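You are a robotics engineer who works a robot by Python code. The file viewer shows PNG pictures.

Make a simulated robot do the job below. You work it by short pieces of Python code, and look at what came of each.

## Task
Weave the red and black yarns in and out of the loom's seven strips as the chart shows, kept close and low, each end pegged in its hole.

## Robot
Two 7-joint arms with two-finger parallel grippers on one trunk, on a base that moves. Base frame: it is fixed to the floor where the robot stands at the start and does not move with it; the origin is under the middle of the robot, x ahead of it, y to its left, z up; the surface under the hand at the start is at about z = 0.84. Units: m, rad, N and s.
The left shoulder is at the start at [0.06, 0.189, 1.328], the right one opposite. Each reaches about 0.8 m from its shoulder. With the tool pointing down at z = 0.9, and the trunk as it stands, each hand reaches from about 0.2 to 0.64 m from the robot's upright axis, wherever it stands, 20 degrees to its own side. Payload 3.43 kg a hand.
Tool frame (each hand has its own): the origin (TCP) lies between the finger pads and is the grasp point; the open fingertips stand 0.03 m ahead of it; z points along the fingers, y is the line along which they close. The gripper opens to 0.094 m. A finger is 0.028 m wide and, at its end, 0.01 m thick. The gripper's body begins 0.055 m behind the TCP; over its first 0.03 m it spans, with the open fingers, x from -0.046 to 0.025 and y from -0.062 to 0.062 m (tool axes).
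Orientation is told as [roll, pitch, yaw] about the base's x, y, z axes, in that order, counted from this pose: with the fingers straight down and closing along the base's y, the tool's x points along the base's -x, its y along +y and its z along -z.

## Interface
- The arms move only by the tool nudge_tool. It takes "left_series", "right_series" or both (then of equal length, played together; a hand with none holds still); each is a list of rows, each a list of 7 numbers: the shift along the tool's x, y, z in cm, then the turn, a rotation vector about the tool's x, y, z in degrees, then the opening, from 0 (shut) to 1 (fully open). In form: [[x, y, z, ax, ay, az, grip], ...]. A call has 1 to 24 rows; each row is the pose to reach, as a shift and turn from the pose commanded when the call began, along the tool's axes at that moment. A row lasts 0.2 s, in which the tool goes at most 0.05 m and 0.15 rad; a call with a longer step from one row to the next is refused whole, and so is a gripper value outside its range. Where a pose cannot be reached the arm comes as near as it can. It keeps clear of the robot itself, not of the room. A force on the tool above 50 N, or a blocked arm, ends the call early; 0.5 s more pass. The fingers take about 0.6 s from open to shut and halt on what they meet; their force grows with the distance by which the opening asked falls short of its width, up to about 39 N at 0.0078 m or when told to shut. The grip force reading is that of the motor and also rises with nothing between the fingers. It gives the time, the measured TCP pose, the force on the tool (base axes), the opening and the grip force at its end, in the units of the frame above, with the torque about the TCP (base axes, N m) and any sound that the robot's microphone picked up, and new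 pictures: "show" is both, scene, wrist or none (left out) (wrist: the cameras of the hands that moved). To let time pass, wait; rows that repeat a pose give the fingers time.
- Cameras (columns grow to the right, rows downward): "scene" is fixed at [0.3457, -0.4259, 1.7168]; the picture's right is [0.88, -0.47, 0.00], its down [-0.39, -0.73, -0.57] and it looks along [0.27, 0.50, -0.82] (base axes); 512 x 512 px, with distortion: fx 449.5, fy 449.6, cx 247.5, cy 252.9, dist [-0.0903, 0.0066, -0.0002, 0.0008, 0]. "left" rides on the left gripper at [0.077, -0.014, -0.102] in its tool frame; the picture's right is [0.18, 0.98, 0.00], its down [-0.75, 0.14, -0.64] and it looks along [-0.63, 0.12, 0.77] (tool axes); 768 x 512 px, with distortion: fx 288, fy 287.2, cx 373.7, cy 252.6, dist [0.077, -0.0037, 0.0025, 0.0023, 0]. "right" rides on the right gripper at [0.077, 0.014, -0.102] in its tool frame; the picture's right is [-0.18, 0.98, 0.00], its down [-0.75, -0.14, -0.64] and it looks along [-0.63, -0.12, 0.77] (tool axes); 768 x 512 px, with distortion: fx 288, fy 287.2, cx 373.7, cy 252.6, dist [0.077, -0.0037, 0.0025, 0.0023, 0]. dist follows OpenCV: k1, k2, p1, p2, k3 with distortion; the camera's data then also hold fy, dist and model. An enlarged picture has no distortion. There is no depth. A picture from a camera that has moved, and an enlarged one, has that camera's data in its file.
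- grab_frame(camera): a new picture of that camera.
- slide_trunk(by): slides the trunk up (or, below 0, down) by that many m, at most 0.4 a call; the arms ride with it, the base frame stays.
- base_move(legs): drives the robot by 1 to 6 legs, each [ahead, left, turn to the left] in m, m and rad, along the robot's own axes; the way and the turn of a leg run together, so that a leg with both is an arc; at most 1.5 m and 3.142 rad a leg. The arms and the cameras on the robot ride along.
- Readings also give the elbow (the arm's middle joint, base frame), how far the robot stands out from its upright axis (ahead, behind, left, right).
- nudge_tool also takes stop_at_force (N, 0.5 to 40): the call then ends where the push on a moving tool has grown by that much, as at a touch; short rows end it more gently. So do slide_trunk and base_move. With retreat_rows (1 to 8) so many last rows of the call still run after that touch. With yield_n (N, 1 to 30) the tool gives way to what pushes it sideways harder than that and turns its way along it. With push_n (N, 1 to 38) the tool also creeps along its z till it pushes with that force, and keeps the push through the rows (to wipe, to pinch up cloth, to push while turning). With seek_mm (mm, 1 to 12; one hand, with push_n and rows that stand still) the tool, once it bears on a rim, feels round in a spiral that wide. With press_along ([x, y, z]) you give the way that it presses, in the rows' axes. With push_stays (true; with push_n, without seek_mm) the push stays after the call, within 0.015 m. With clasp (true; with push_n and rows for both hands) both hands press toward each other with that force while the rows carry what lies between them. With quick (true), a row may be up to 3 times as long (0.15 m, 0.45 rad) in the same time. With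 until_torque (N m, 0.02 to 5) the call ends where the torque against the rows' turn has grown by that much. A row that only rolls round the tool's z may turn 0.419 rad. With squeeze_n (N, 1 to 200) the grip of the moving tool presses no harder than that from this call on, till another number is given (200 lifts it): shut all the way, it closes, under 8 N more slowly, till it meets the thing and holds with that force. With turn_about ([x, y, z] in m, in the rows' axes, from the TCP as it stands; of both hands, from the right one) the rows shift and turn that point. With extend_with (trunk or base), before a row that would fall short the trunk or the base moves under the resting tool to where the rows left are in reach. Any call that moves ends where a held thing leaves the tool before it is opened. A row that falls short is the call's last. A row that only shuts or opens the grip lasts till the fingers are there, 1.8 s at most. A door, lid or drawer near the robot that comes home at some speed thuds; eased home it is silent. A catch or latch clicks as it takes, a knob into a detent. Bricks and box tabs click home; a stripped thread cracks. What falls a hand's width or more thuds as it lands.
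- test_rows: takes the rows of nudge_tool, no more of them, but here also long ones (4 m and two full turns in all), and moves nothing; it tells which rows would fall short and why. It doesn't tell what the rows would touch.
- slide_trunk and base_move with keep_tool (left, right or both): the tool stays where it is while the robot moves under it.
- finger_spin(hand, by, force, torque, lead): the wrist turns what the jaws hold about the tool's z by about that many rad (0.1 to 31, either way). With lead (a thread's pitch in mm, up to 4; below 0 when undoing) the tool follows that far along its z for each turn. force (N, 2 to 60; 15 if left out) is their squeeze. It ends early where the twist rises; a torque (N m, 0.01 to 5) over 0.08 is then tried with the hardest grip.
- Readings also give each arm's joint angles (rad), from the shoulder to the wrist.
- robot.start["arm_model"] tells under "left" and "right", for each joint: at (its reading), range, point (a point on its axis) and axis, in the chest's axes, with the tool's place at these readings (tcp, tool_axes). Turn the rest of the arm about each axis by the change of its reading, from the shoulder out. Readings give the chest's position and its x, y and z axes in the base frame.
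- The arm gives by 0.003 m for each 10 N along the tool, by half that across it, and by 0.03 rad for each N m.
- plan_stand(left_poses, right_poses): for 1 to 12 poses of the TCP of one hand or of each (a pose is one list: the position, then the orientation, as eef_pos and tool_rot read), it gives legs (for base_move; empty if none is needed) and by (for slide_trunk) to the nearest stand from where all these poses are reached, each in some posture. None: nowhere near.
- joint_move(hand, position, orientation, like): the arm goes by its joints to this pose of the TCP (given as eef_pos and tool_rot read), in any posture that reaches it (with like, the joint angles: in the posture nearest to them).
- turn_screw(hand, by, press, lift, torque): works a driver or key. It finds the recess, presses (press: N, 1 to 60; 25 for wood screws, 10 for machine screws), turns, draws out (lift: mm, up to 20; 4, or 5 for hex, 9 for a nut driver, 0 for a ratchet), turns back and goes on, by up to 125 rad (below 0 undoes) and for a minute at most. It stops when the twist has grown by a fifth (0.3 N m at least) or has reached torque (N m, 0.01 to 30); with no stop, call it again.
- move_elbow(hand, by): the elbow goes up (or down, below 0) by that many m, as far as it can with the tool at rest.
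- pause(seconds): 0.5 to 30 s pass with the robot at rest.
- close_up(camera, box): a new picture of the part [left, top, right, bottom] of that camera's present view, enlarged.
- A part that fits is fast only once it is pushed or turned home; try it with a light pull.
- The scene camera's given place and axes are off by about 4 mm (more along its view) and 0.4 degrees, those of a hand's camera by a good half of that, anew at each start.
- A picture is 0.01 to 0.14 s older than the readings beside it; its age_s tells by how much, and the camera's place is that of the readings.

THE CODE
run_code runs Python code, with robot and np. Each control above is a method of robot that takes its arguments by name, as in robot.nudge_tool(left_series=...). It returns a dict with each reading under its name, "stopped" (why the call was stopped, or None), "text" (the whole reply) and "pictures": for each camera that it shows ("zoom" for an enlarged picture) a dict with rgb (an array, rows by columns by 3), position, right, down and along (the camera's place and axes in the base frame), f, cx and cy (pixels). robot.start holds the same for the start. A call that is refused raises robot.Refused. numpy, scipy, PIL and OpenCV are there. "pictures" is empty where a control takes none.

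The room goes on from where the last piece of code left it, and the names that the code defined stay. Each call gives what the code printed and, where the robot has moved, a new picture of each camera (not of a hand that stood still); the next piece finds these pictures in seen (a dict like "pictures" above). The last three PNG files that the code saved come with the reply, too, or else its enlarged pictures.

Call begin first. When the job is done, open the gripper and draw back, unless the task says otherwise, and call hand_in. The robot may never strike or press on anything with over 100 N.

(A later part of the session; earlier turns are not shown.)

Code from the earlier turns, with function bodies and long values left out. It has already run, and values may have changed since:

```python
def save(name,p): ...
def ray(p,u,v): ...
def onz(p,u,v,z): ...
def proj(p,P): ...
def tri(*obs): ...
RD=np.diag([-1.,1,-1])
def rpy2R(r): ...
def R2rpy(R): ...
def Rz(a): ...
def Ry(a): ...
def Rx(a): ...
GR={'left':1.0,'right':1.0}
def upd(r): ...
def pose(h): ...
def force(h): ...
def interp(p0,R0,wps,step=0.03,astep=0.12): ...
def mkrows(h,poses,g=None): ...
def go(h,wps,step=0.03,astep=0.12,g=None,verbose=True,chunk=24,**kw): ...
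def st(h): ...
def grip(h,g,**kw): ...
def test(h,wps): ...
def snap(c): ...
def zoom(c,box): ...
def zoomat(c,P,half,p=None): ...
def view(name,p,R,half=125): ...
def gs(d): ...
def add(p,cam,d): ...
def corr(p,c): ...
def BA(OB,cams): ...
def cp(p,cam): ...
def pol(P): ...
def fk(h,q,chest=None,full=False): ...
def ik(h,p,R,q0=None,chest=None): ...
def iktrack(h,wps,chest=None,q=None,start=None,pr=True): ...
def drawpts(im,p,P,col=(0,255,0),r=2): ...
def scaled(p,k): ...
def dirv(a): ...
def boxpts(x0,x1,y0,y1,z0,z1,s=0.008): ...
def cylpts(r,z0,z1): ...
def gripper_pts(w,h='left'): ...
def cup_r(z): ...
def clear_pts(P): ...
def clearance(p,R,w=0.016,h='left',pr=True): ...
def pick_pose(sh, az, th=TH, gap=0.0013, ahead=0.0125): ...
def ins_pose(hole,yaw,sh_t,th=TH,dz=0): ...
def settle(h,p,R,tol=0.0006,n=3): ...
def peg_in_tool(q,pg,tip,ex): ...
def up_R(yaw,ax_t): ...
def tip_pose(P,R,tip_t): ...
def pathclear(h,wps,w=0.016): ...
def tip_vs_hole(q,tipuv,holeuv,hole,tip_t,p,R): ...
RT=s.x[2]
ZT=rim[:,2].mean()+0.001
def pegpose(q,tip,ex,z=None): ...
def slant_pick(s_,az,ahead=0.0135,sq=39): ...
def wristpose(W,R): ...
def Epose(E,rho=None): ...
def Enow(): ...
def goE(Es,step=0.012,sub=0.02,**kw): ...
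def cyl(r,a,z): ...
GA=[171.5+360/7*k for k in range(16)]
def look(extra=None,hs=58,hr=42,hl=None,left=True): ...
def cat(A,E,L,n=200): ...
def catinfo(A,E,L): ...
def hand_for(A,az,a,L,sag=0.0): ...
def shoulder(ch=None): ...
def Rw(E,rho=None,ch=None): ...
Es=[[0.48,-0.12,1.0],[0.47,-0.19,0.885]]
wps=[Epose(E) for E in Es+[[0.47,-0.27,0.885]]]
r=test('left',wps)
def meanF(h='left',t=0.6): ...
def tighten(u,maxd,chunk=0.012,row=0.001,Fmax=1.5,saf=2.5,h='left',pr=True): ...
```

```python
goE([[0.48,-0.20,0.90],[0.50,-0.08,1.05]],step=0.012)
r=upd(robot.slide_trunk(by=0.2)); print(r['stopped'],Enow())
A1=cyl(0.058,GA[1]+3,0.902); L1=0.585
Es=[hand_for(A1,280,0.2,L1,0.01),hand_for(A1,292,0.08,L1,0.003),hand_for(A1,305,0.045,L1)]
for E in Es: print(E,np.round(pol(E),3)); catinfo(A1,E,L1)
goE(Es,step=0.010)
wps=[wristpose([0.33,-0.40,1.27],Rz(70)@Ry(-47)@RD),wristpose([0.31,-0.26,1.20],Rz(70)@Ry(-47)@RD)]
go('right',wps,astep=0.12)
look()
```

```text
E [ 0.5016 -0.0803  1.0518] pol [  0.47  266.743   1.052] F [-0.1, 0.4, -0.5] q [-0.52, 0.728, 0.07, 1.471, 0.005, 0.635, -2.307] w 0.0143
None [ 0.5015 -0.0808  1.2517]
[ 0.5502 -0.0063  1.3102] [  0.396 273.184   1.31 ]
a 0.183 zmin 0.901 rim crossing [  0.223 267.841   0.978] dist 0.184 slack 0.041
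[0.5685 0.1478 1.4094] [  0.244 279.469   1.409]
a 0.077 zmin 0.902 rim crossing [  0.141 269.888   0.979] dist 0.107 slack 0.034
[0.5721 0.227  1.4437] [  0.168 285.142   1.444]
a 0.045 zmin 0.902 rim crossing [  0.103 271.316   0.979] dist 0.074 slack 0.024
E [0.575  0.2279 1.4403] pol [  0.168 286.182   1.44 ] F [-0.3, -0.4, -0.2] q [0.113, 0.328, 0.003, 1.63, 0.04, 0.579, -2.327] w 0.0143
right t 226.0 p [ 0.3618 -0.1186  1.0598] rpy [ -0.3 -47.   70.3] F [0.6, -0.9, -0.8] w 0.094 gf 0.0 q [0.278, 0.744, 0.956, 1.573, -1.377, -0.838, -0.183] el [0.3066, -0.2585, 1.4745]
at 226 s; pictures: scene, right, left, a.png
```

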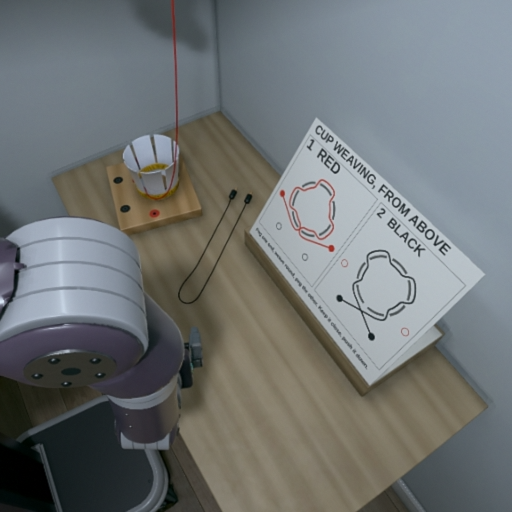

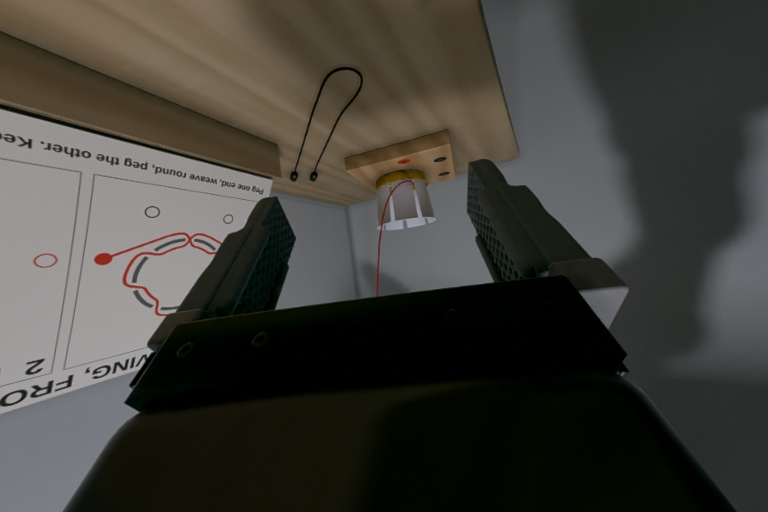

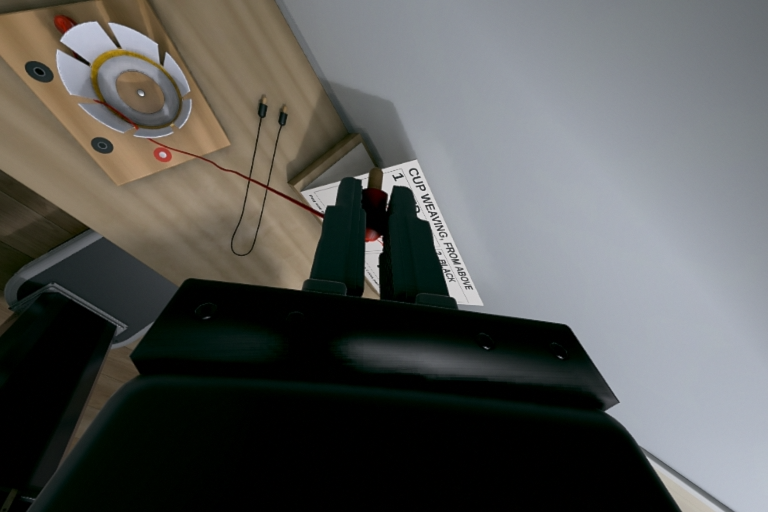

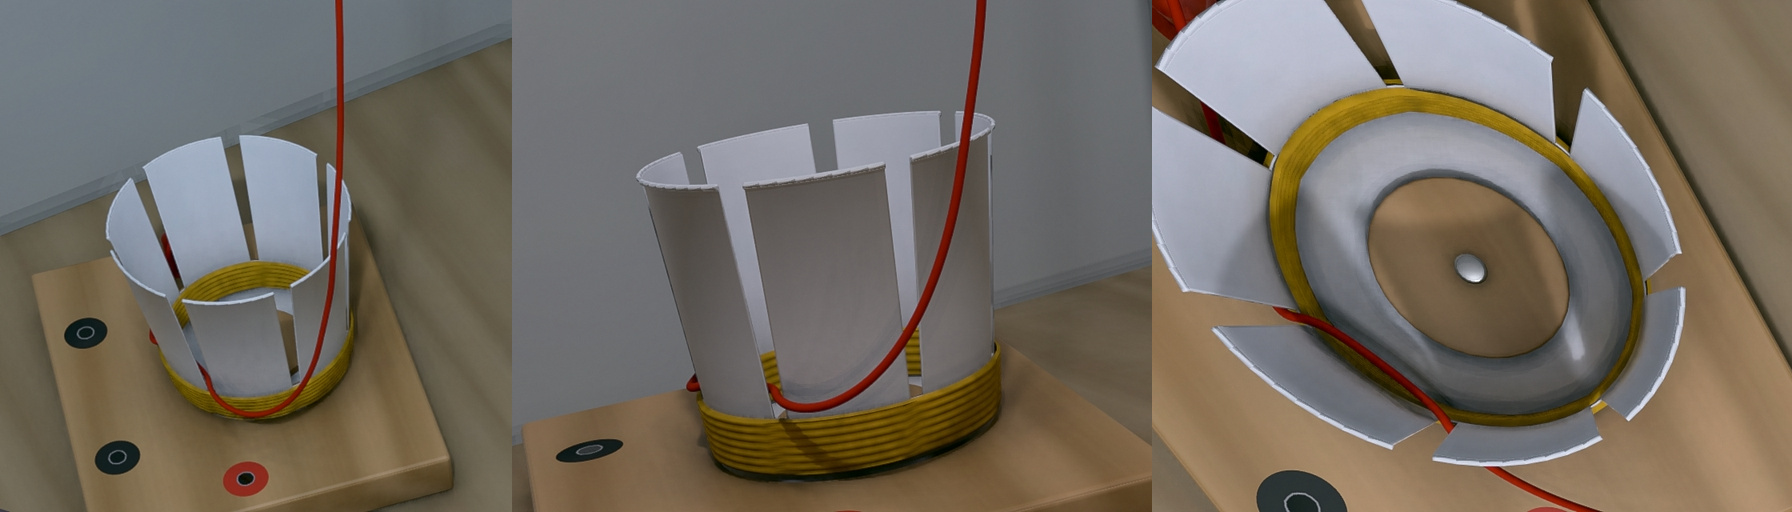

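```python
goE([cyl(0.10,298,1.452),cyl(0.04,297,1.459)],step=0.007)
upd(robot.pause(seconds=1.0))
look()
```

```text
E [0.5446 0.3513 1.4586] pol [  0.041 293.606   1.459] F [0.2, -0.6, 0.5] q [0.361, 0.278, 0.009, 1.646, 0.035, 0.569, -2.325] w 0.0143
at 232 s; pictures: scene, left, a.png
```

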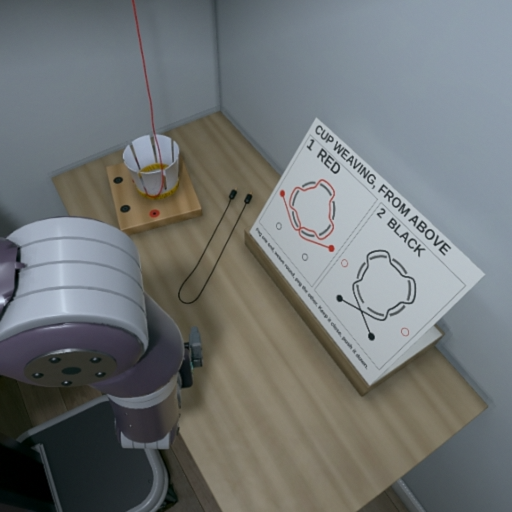

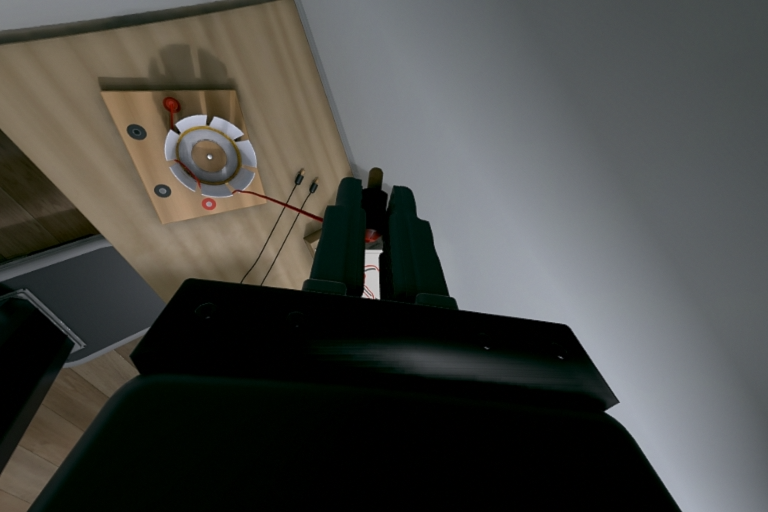

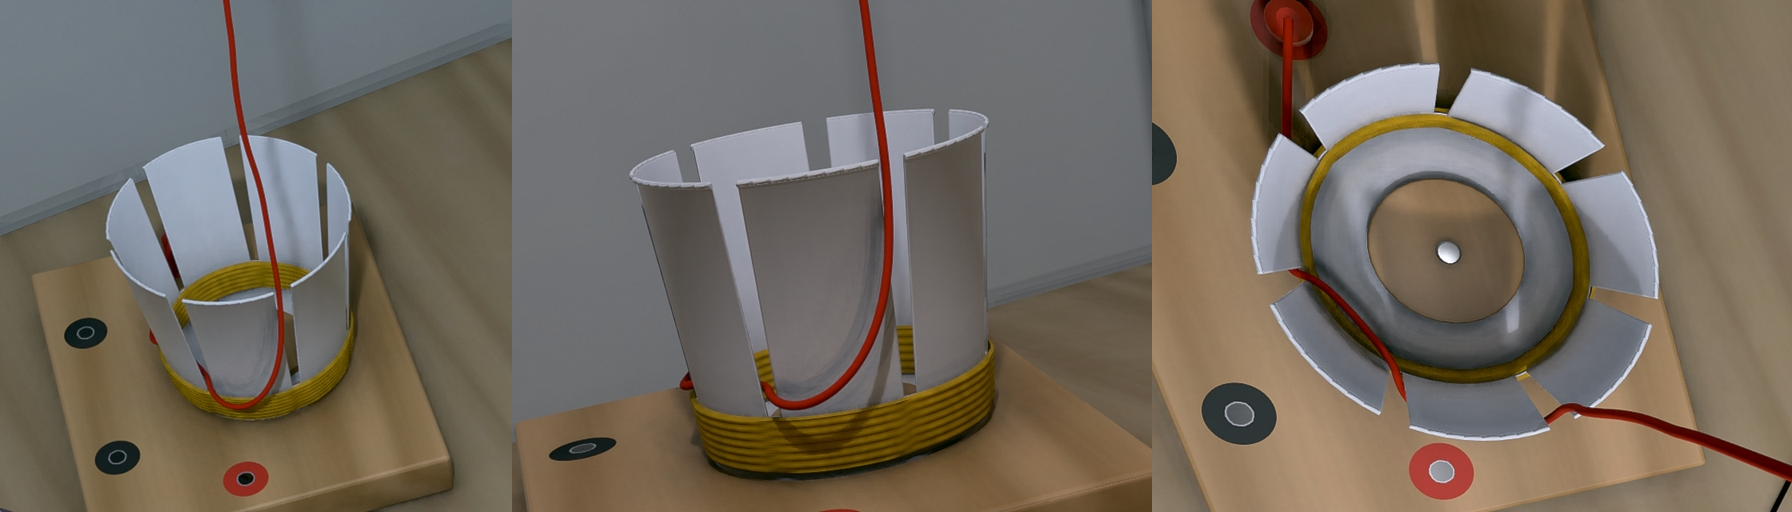

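```python
goE([[0.57,0.385,1.453],[0.605,0.405,1.44]],step=0.007)
upd(robot.pause(seconds=1.0))
look()
```

```text
E [0.6053 0.4052 1.4411] pol [ 0.079 11.999  1.441] F [0.0, -0.8, 0.2] q [0.41, 0.511, -0.01, 1.393, 0.044, 0.553, -2.33] w 0.0143
at 237 s; pictures: scene, left, a.png
```

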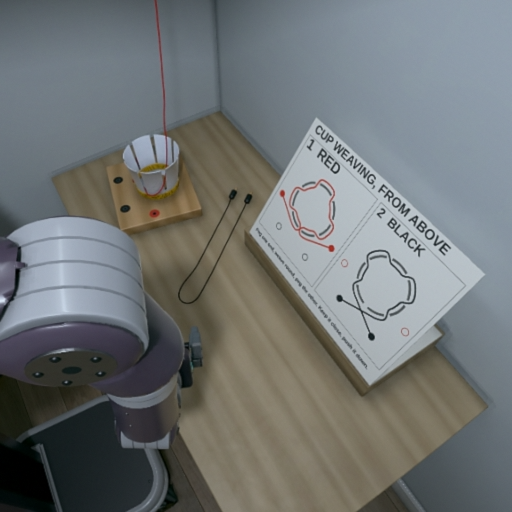

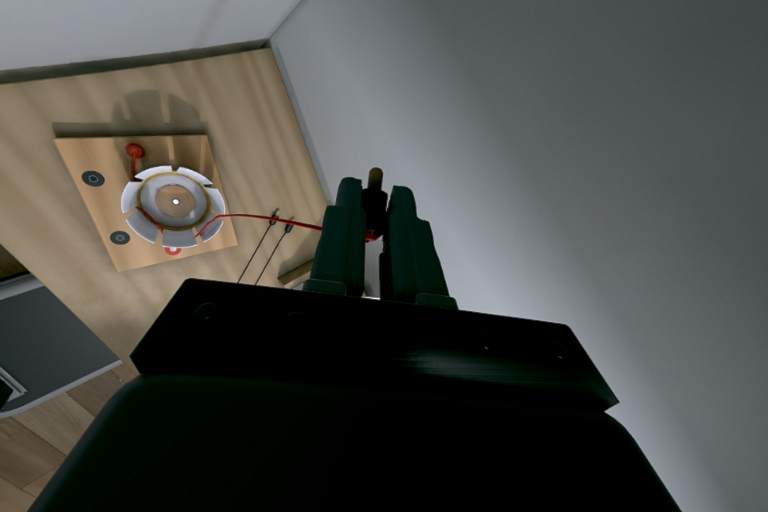

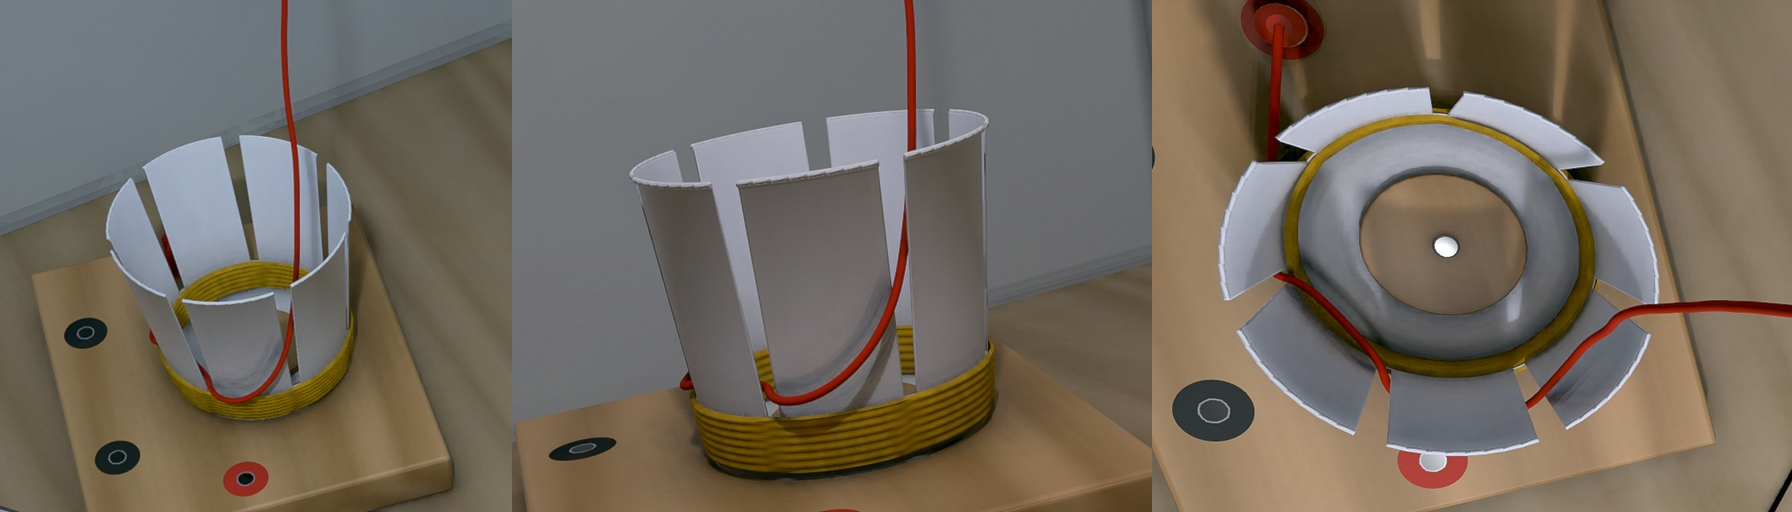

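```python
A2=cyl(0.062,GA[2]-2,0.93); L2=0.52
Es=[hand_for(A2,18,0.035,L2),hand_for(A2,12,0.075,L2),hand_for(A2,24,0.08,L2)]
for E in Es: print(E,np.round(pol(E),3)); catinfo(A2,E,L2); clearance(*Epose(E))
iktrack('left',[Epose(E) for E in Es]); r=test('left',[Epose(E) for E in Es])
if 'short' not in r['text']:
    goE(Es[:2],step=0.007); upd(robot.pause(seconds=0.8)); look('b.png')
    goE(Es[2:],step=0.006); upd(robot.pause(seconds=0.8)); look()
```

```text
[0.6438 0.3635 1.4162] [  0.118 347.665   1.416]
a 0.035 zmin 0.930 rim crossing [  0.07  319.363   0.979] dist 0.053 slack 0.020
fingers {'cup': 423, 'wall': 224, 'back': 146, 'base': 529, 'table': 559} body {'cup': 464, 'wall': 150, 'back': 164, 'base': 571, 'table': 601}
[0.7241 0.3679 1.3804] [  0.197 353.918   1.38 ]
a 0.075 zmin 0.930 rim crossing [  0.094 331.29    0.979] dist 0.081 slack 0.028
fingers {'cup': 405, 'wall': 225, 'back': 65, 'base': 505, 'table': 523} body {'cup': 426, 'wall': 151, 'back': 87, 'base': 533, 'table': 562}
[0.7187 0.4105 1.3761] [0.192 6.502 1.376]
a 0.080 zmin 0.930 rim crossing [  0.084 340.555   0.978] dist 0.084 slack 0.029
fingers {'cup': 400, 'wall': 182, 'back': 72, 'base': 498, 'table': 519} body {'cup': 422, 'wall': 112, 'back': 92, 'base': 528, 'table': 558}
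[0.639 0.377 1.436] q [ 0.32  0.63 -0.01  1.29  0.04  0.56 -2.32] err 0.0000 0.000 wrist [0.516 0.34  1.595]
[0.719 0.381 1.4  ] q [ 0.29  1.   -0.11  0.85  0.03  0.68 -2.31] err 0.0000 0.000 wrist [0.59  0.346 1.555]
[0.713 0.423 1.396] q [ 0.35  1.06 -0.12  0.79  0.03  0.71 -2.31] err 0.0000 0.000 wrist [0.586 0.38  1.551]
every row is in reach
E [0.7243 0.3681 1.3797] pol [  0.197 353.977   1.38 ] F [0.5, 0.1, -0.1] q [0.29, 0.972, -0.087, 0.881, 0.023, 0.651, -2.307] w 0.0143
E [0.7192 0.412  1.3766] pol [0.192 6.931 1.377] F [0.4, -0.3, 0.3] q [0.353, 1.033, -0.106, 0.798, 0.031, 0.705, -2.309] w 0.0143
at 246 s; pictures: scene, left, b.png, a.png
```

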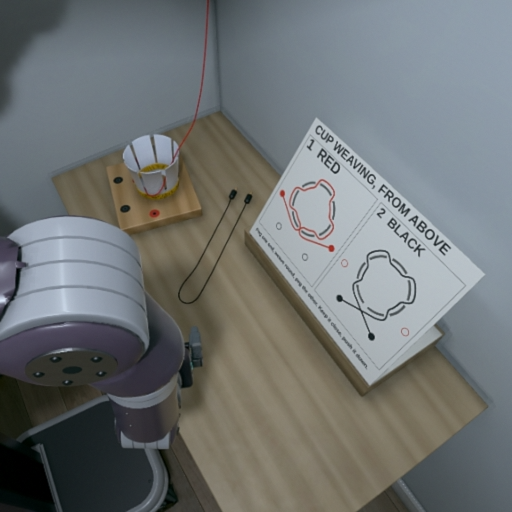

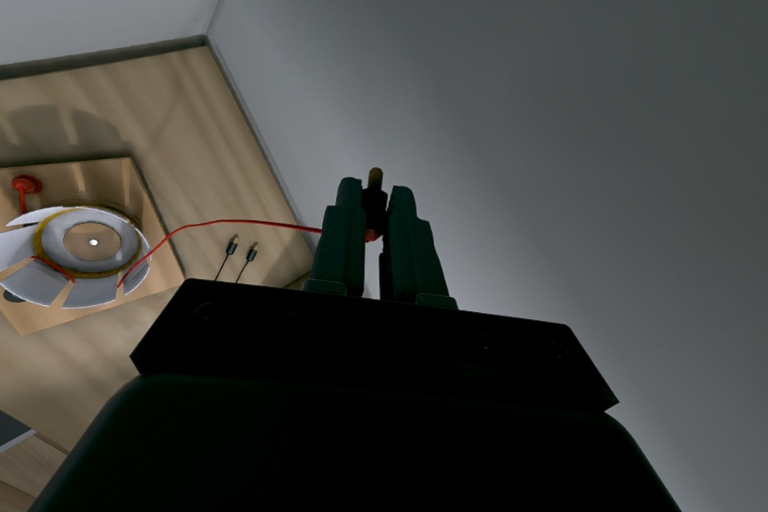

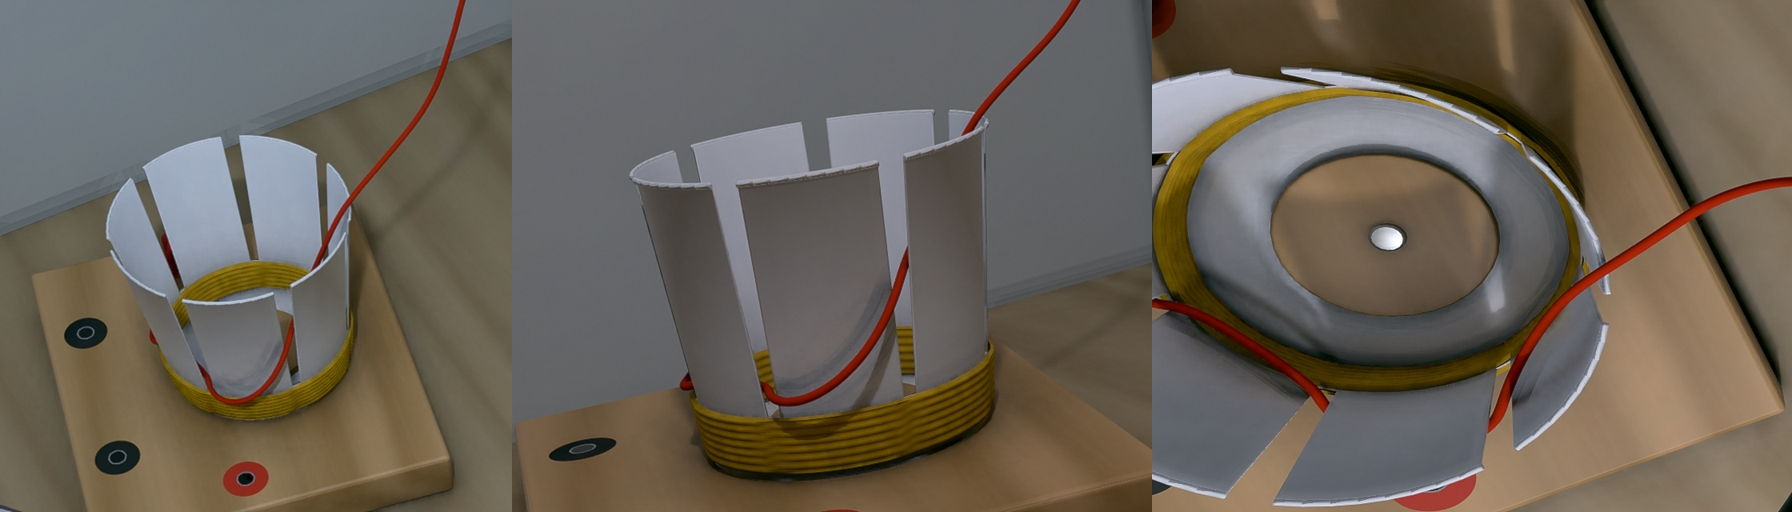

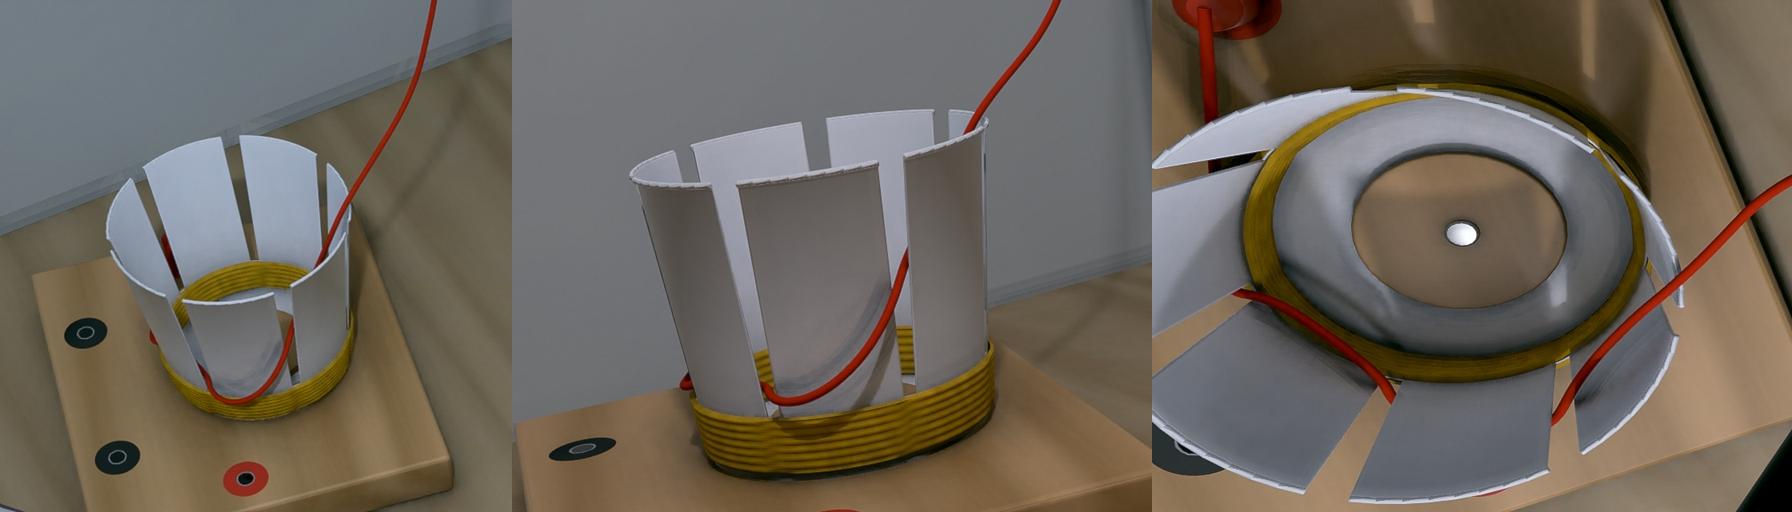

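```python
K=cyl(RT,338,ZT)
Es=[[0.73,0.30,1.365],K+0.20*dirv(315)+[0,0,0.355],K+0.24*dirv(295)+[0,0,0.325]]
for E in Es: print(E); catinfo(K,E,0.44)
r=test('left',[Epose(E) for E in Es])
if 'short' not in r['text']:
    goE(Es[:2],step=0.007); upd(robot.pause(seconds=0.8)); look('b.png')
    goE(Es[2:],step=0.006); upd(robot.pause(seconds=0.8)); look()
```

```text
[0.73, 0.3, 1.365]
a 0.055 zmin 0.978 rim crossing [  0.069 337.915   0.978] dist 0.002 slack 0.023
[0.7316 0.2224 1.3327]
a 0.078 zmin 0.977 rim crossing [  0.092 331.405   0.978] dist 0.027 slack 0.033
[0.6916 0.1463 1.3027]
a 0.104 zmin 0.976 rim crossing [  0.103 321.265   0.978] dist 0.043 slack 0.036
every row is in reach
E [0.7298 0.2226 1.3328] pol [  0.261 320.482   1.333] F [0.4, 1.0, 0.4] q [0.075, 0.997, -0.044, 0.881, 0.021, 0.705, -2.309] w 0.0143
E [0.6924 0.146  1.3039] pol [  0.293 304.07    1.304] F [0.2, 0.3, 0.4] q [-0.042, 0.918, 0.019, 1.016, 0.019, 0.703, -2.309] w 0.0143
at 260 s; pictures: scene, left, b.png, a.png
```

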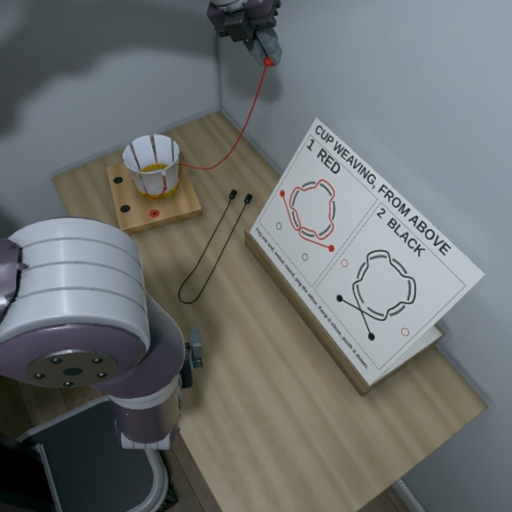

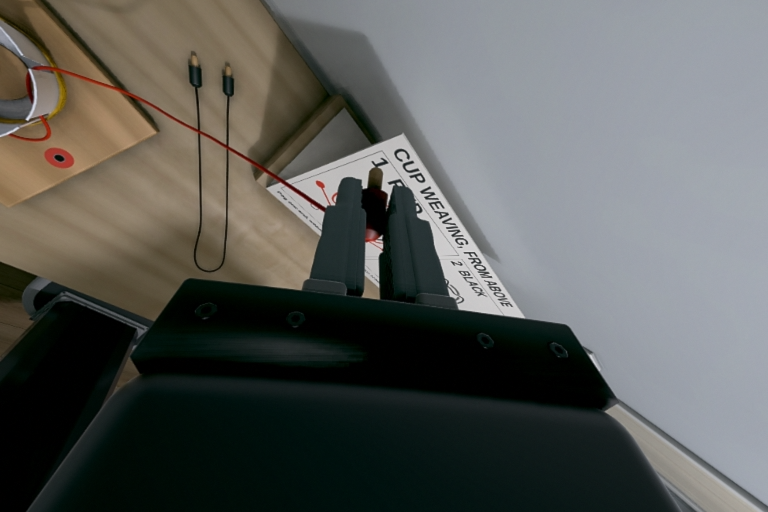

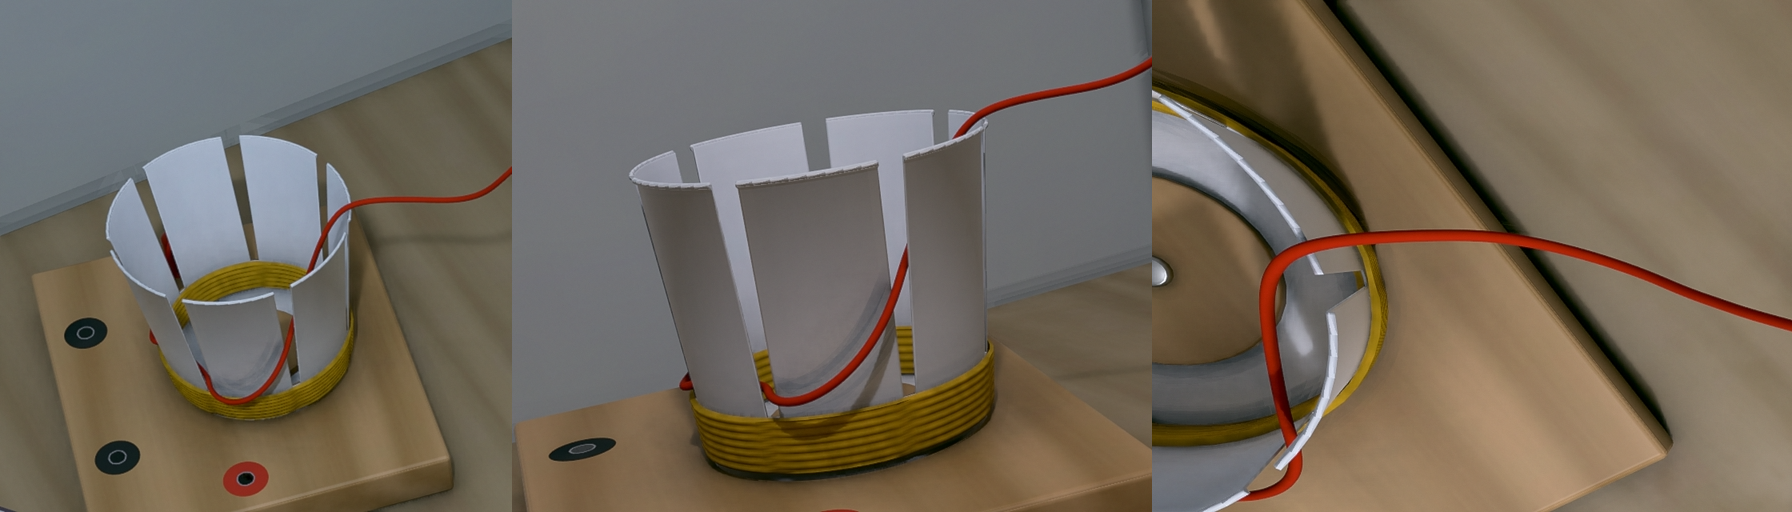

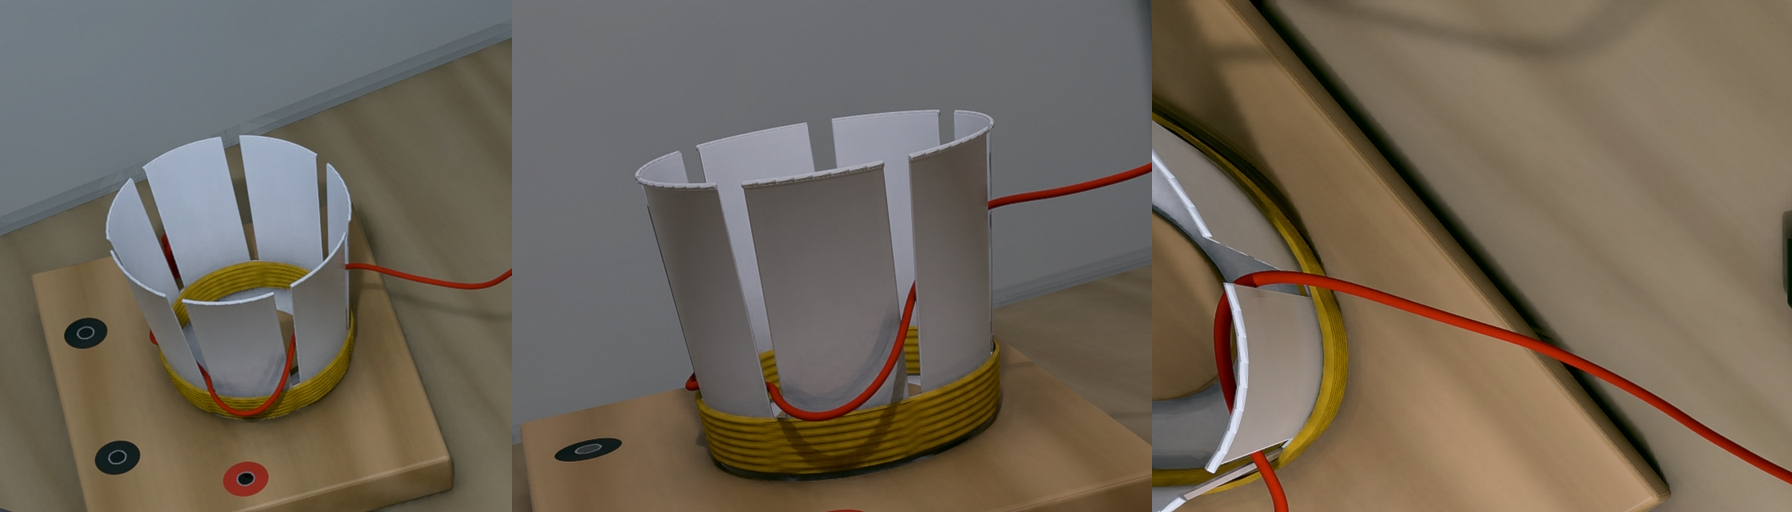

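```python
R_FAR=wristpose([0.30,-0.55,1.33],Rz(75)@Ry(-52)@RD)
go('right',[wristpose([0.33,-0.40,1.27],Rz(70)@Ry(-47)@RD),R_FAR],astep=0.12)
goE([[0.60,0.08,1.22],[0.565,0.02,1.13]],step=0.012)
r=upd(robot.slide_trunk(by=-0.2)); print(r['stopped'],Enow())
goE([[0.56,-0.04,0.878]],step=0.01)
clearance(*pose('left'))
look('b.png',left=False)
tighten([-0.03,-1,0],0.10,chunk=0.024,row=0.0012,Fmax=2.5,saf=3)
print(Enow()); look(left=False)
```

```text
right t 263.3 p [ 0.3384 -0.3924  1.2024] rpy [  0.3 -52.   74.6] F [-0.9, 0.1, 0.2] w 0.094 gf 0.0 q [0.99, 0.777, 0.408, 1.468, -2.478, -1.271, 0.379] el [0.2071, -0.4173, 1.5524]
E [0.5638 0.0196 1.131 ] pol [  0.371 275.501   1.131] F [0.3, 0.3, -0.8] q [-0.291, 1.075, 0.148, 1.084, 0.012, 0.757, -2.306] w 0.0143
None [0.5645 0.0211 0.9308]
E [ 0.5612 -0.0398  0.8781] pol [  0.43  274.388   0.878] F [-0.2, 0.2, 0.4] q [-0.401, 1.276, 0.099, 0.944, 0.007, 0.709, -2.293] w 0.0143
fingers {'cup': 329, 'wall': 621, 'back': 221, 'base': 268, 'table': 23} body {'cup': 286, 'wall': 571, 'back': 155, 'base': 243, 'table': 103}
d 24.4 T -0.29 [ 0.2 -0.3 -0.3] 
d 48.4 T 0.73 [1.  0.7 0.6] 
d 72.3 T 0.73 [1.  0.7 0.3] 
d 94.3 T 4.35 [1.8 4.3 1.7] 
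[ 0.5546 -0.1336  0.8767]
at 297 s; pictures: scene, right, left, b.png, a.png
```

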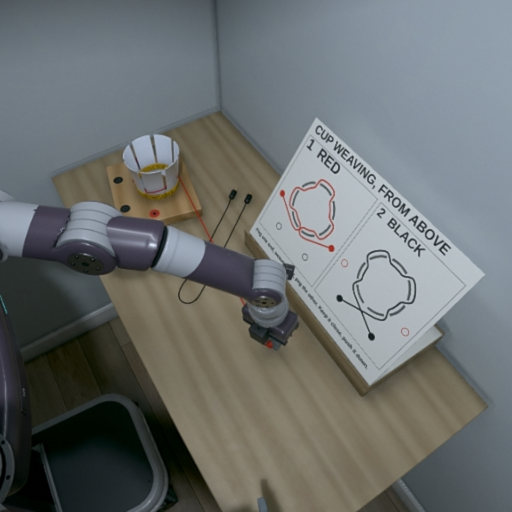

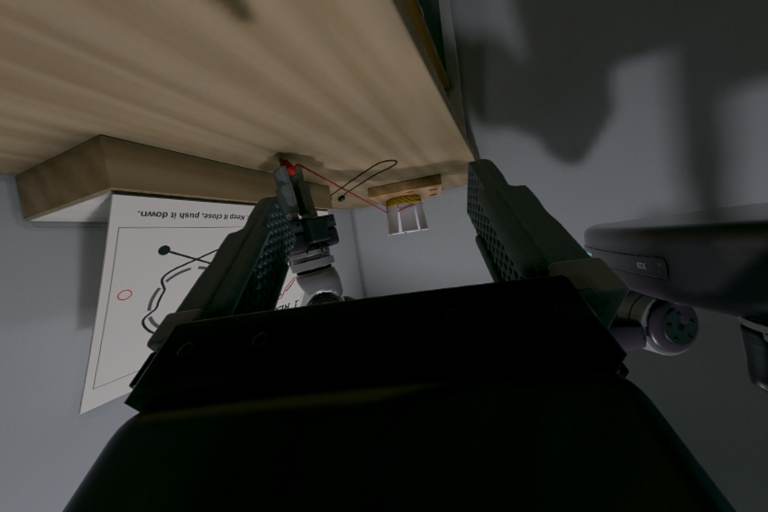

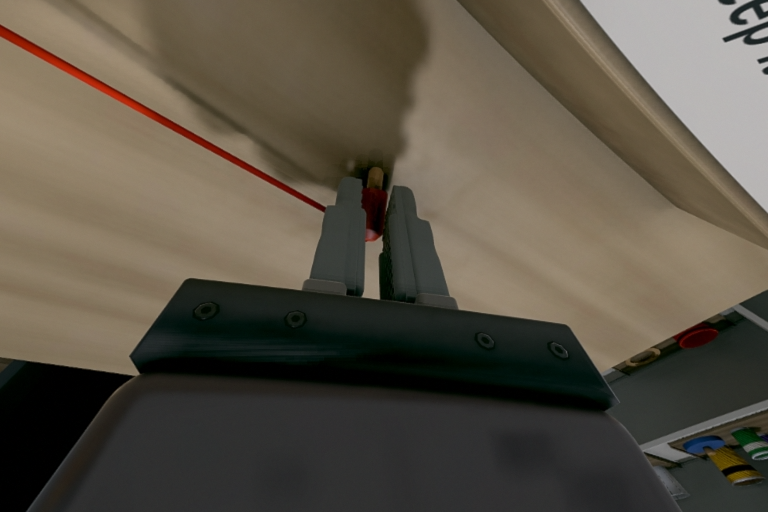

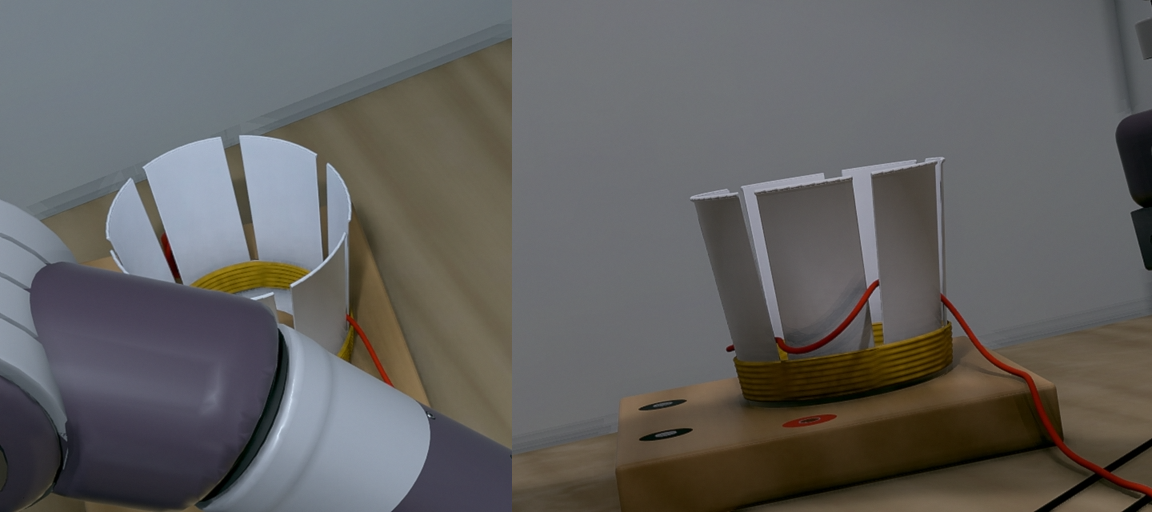

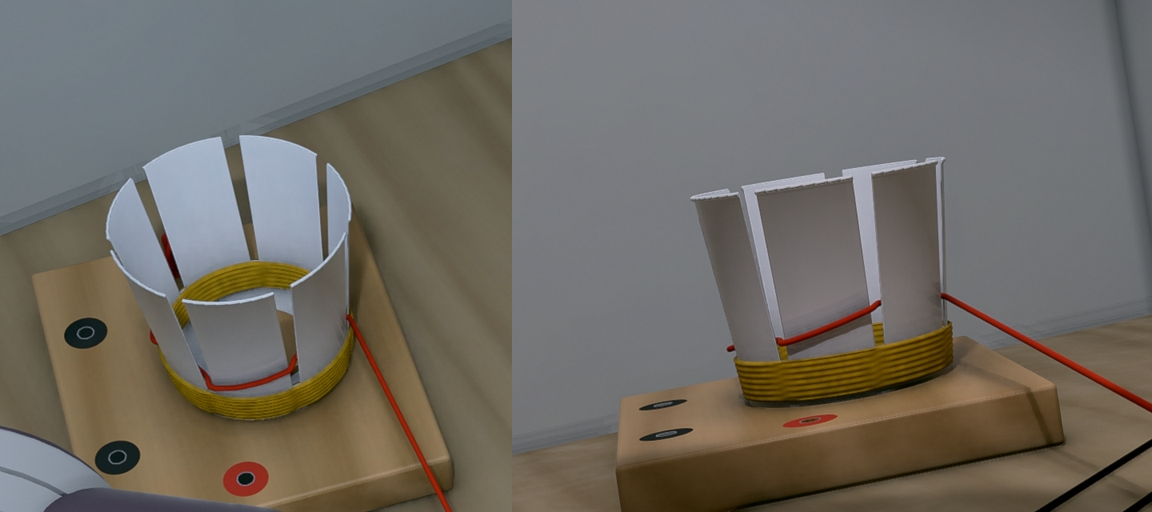

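```python
goE([[0.56,-0.09,0.90],[0.58,0.06,1.02]],step=0.012)
r=upd(robot.slide_trunk(by=0.2)); print(r['stopped'],Enow())
RHO=-155
A3=cyl(0.059,GA[3]+3,0.906); L3=0.478
Es=[hand_for(A3,310,0.08,L3,0.005),hand_for(A3,350,0.045,L3),hand_for(A3,25,0.042,L3),hand_for(A3,48,0.042,L3)]
for E in Es: print(E,np.round(pol(E),3)); catinfo(A3,E,L3)
pathclear('left',[Epose(E) for E in Es]); r=test('left',[Epose(E) for E in Es])
if 'short' not in r['text']: goE(Es,step=0.010)
R_NEAR=wristpose([0.31,-0.26,1.20],Rz(70)@Ry(-47)@RD)
go('right',[wristpose([0.33,-0.40,1.27],Rz(70)@Ry(-47)@RD),R_NEAR],astep=0.12)
look()
```

```text
E [0.5787 0.0595 1.0194] pol [  0.333 278.712   1.019] F [0.9, 0.5, 0.5] q [-0.211, 0.822, 0.164, 1.262, 0.017, 0.693, -2.309] w 0.0143
None [0.5789 0.0592 1.2175]
[0.7067 0.2058 1.3056] [  0.256 314.263   1.306]
a 0.075 zmin 0.906 rim crossing [  0.163 316.695   0.978] dist 0.106 slack 0.032
[0.7143 0.3343 1.3411] [  0.194 343.675   1.341]
a 0.045 zmin 0.906 rim crossing [  0.129 340.503   0.978] dist 0.073 slack 0.022
[0.6978 0.4137 1.3438] [0.171 8.367 1.344]
a 0.042 zmin 0.906 rim crossing [  0.114 359.491   0.979] dist 0.070 slack 0.021
[0.6666 0.4558 1.3438] [ 0.154 25.85   1.344]
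a 0.042 zmin 0.906 rim crossing [ 0.1   12.415  0.979] dist 0.070 slack 0.021
{'cup': 328, 'wall': 83, 'back': 66, 'base': 378, 'table': 368}
every row is in reach
E [0.6669 0.4557 1.3426] pol [ 0.154 25.774  1.343] F [0.2, 0.2, 1.0] q [0.431, 0.949, 0.003, 0.871, 0.01, 0.71, -2.724] w 0.0143
right t 323.0 p [ 0.3618 -0.1218  1.0598] rpy [  0.4 -46.9  69.9] F [0.3, -0.3, 0.3] w 0.094 gf 0.1 q [0.288, 0.747, 0.956, 1.574, -1.391, -0.834, -0.18] el [0.3096, -0.2631, 1.4718]
at 323 s; pictures: scene, right, left, a.png
```

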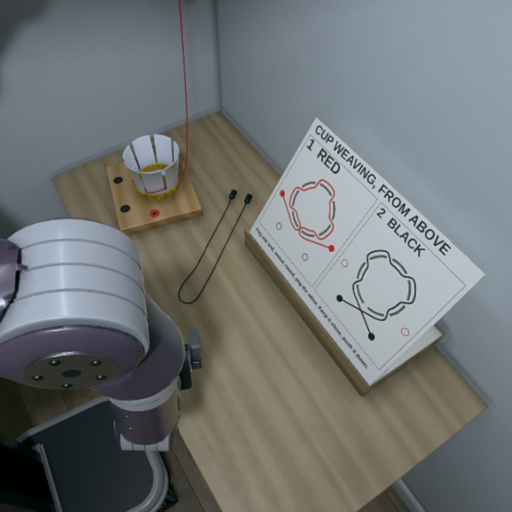

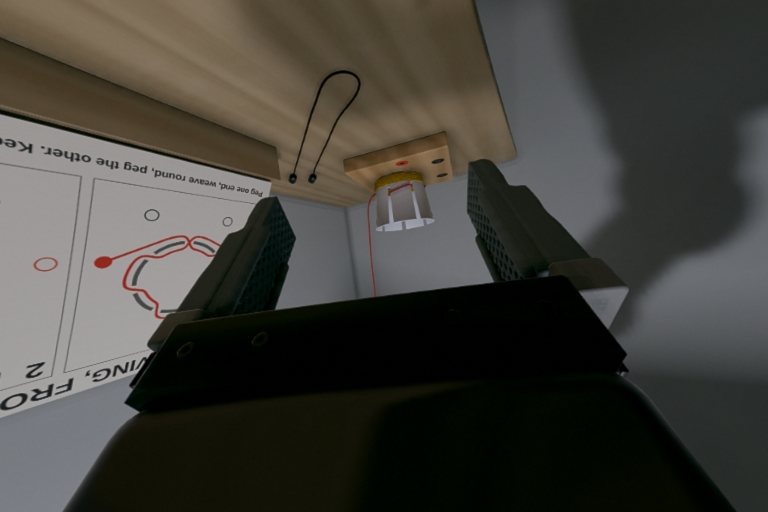

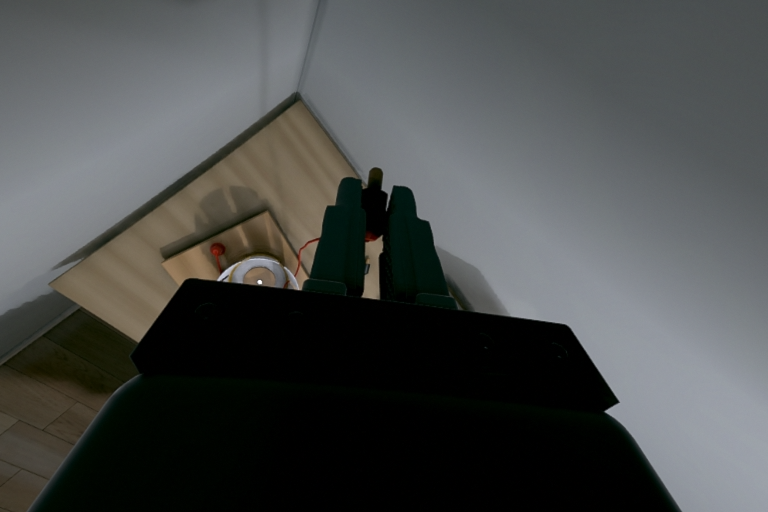

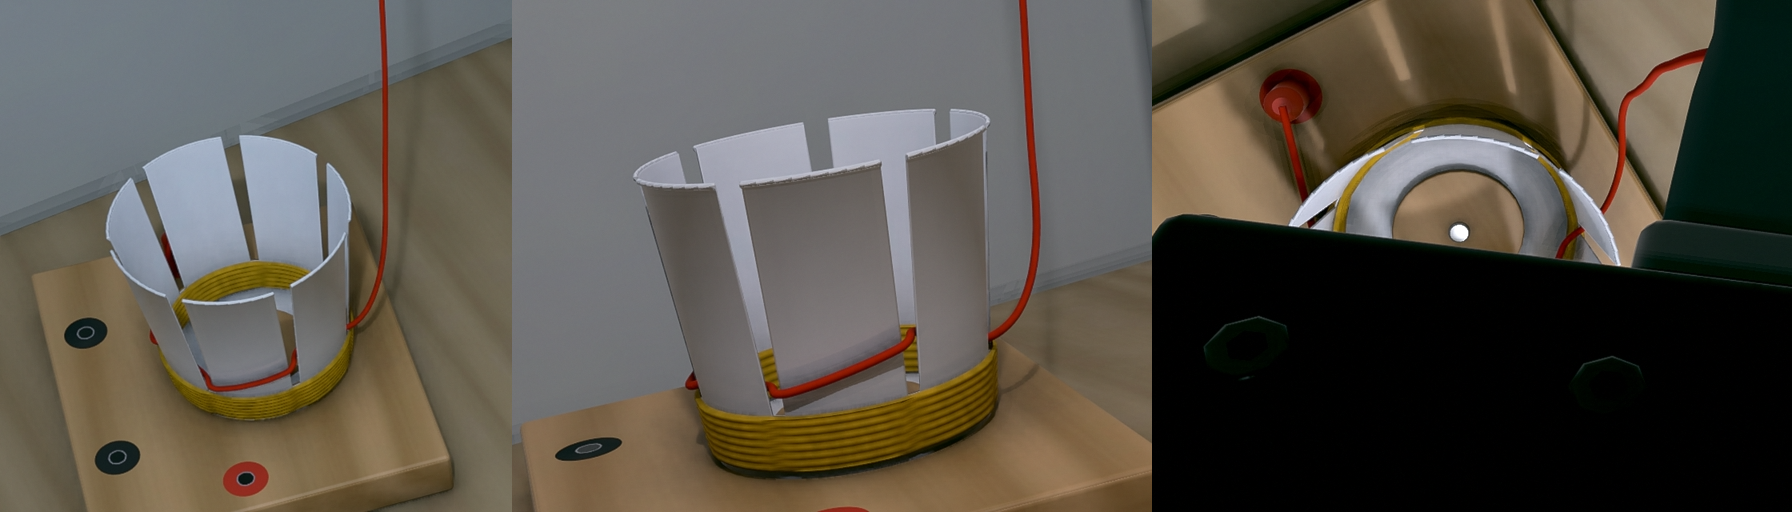

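```python
goE([cyl(0.11,43,1.345),cyl(0.05,52,1.350)],step=0.007)
upd(robot.pause(seconds=1.0))
look()
```

```text
E [0.5594 0.4286 1.3493] pol [ 0.051 51.935  1.349] F [-0.8, -1.0, 0.2] q [0.464, 0.532, 0.162, 1.358, 0.014, 0.609, -2.726] w 0.0143
at 329 s; pictures: scene, left, a.png
```

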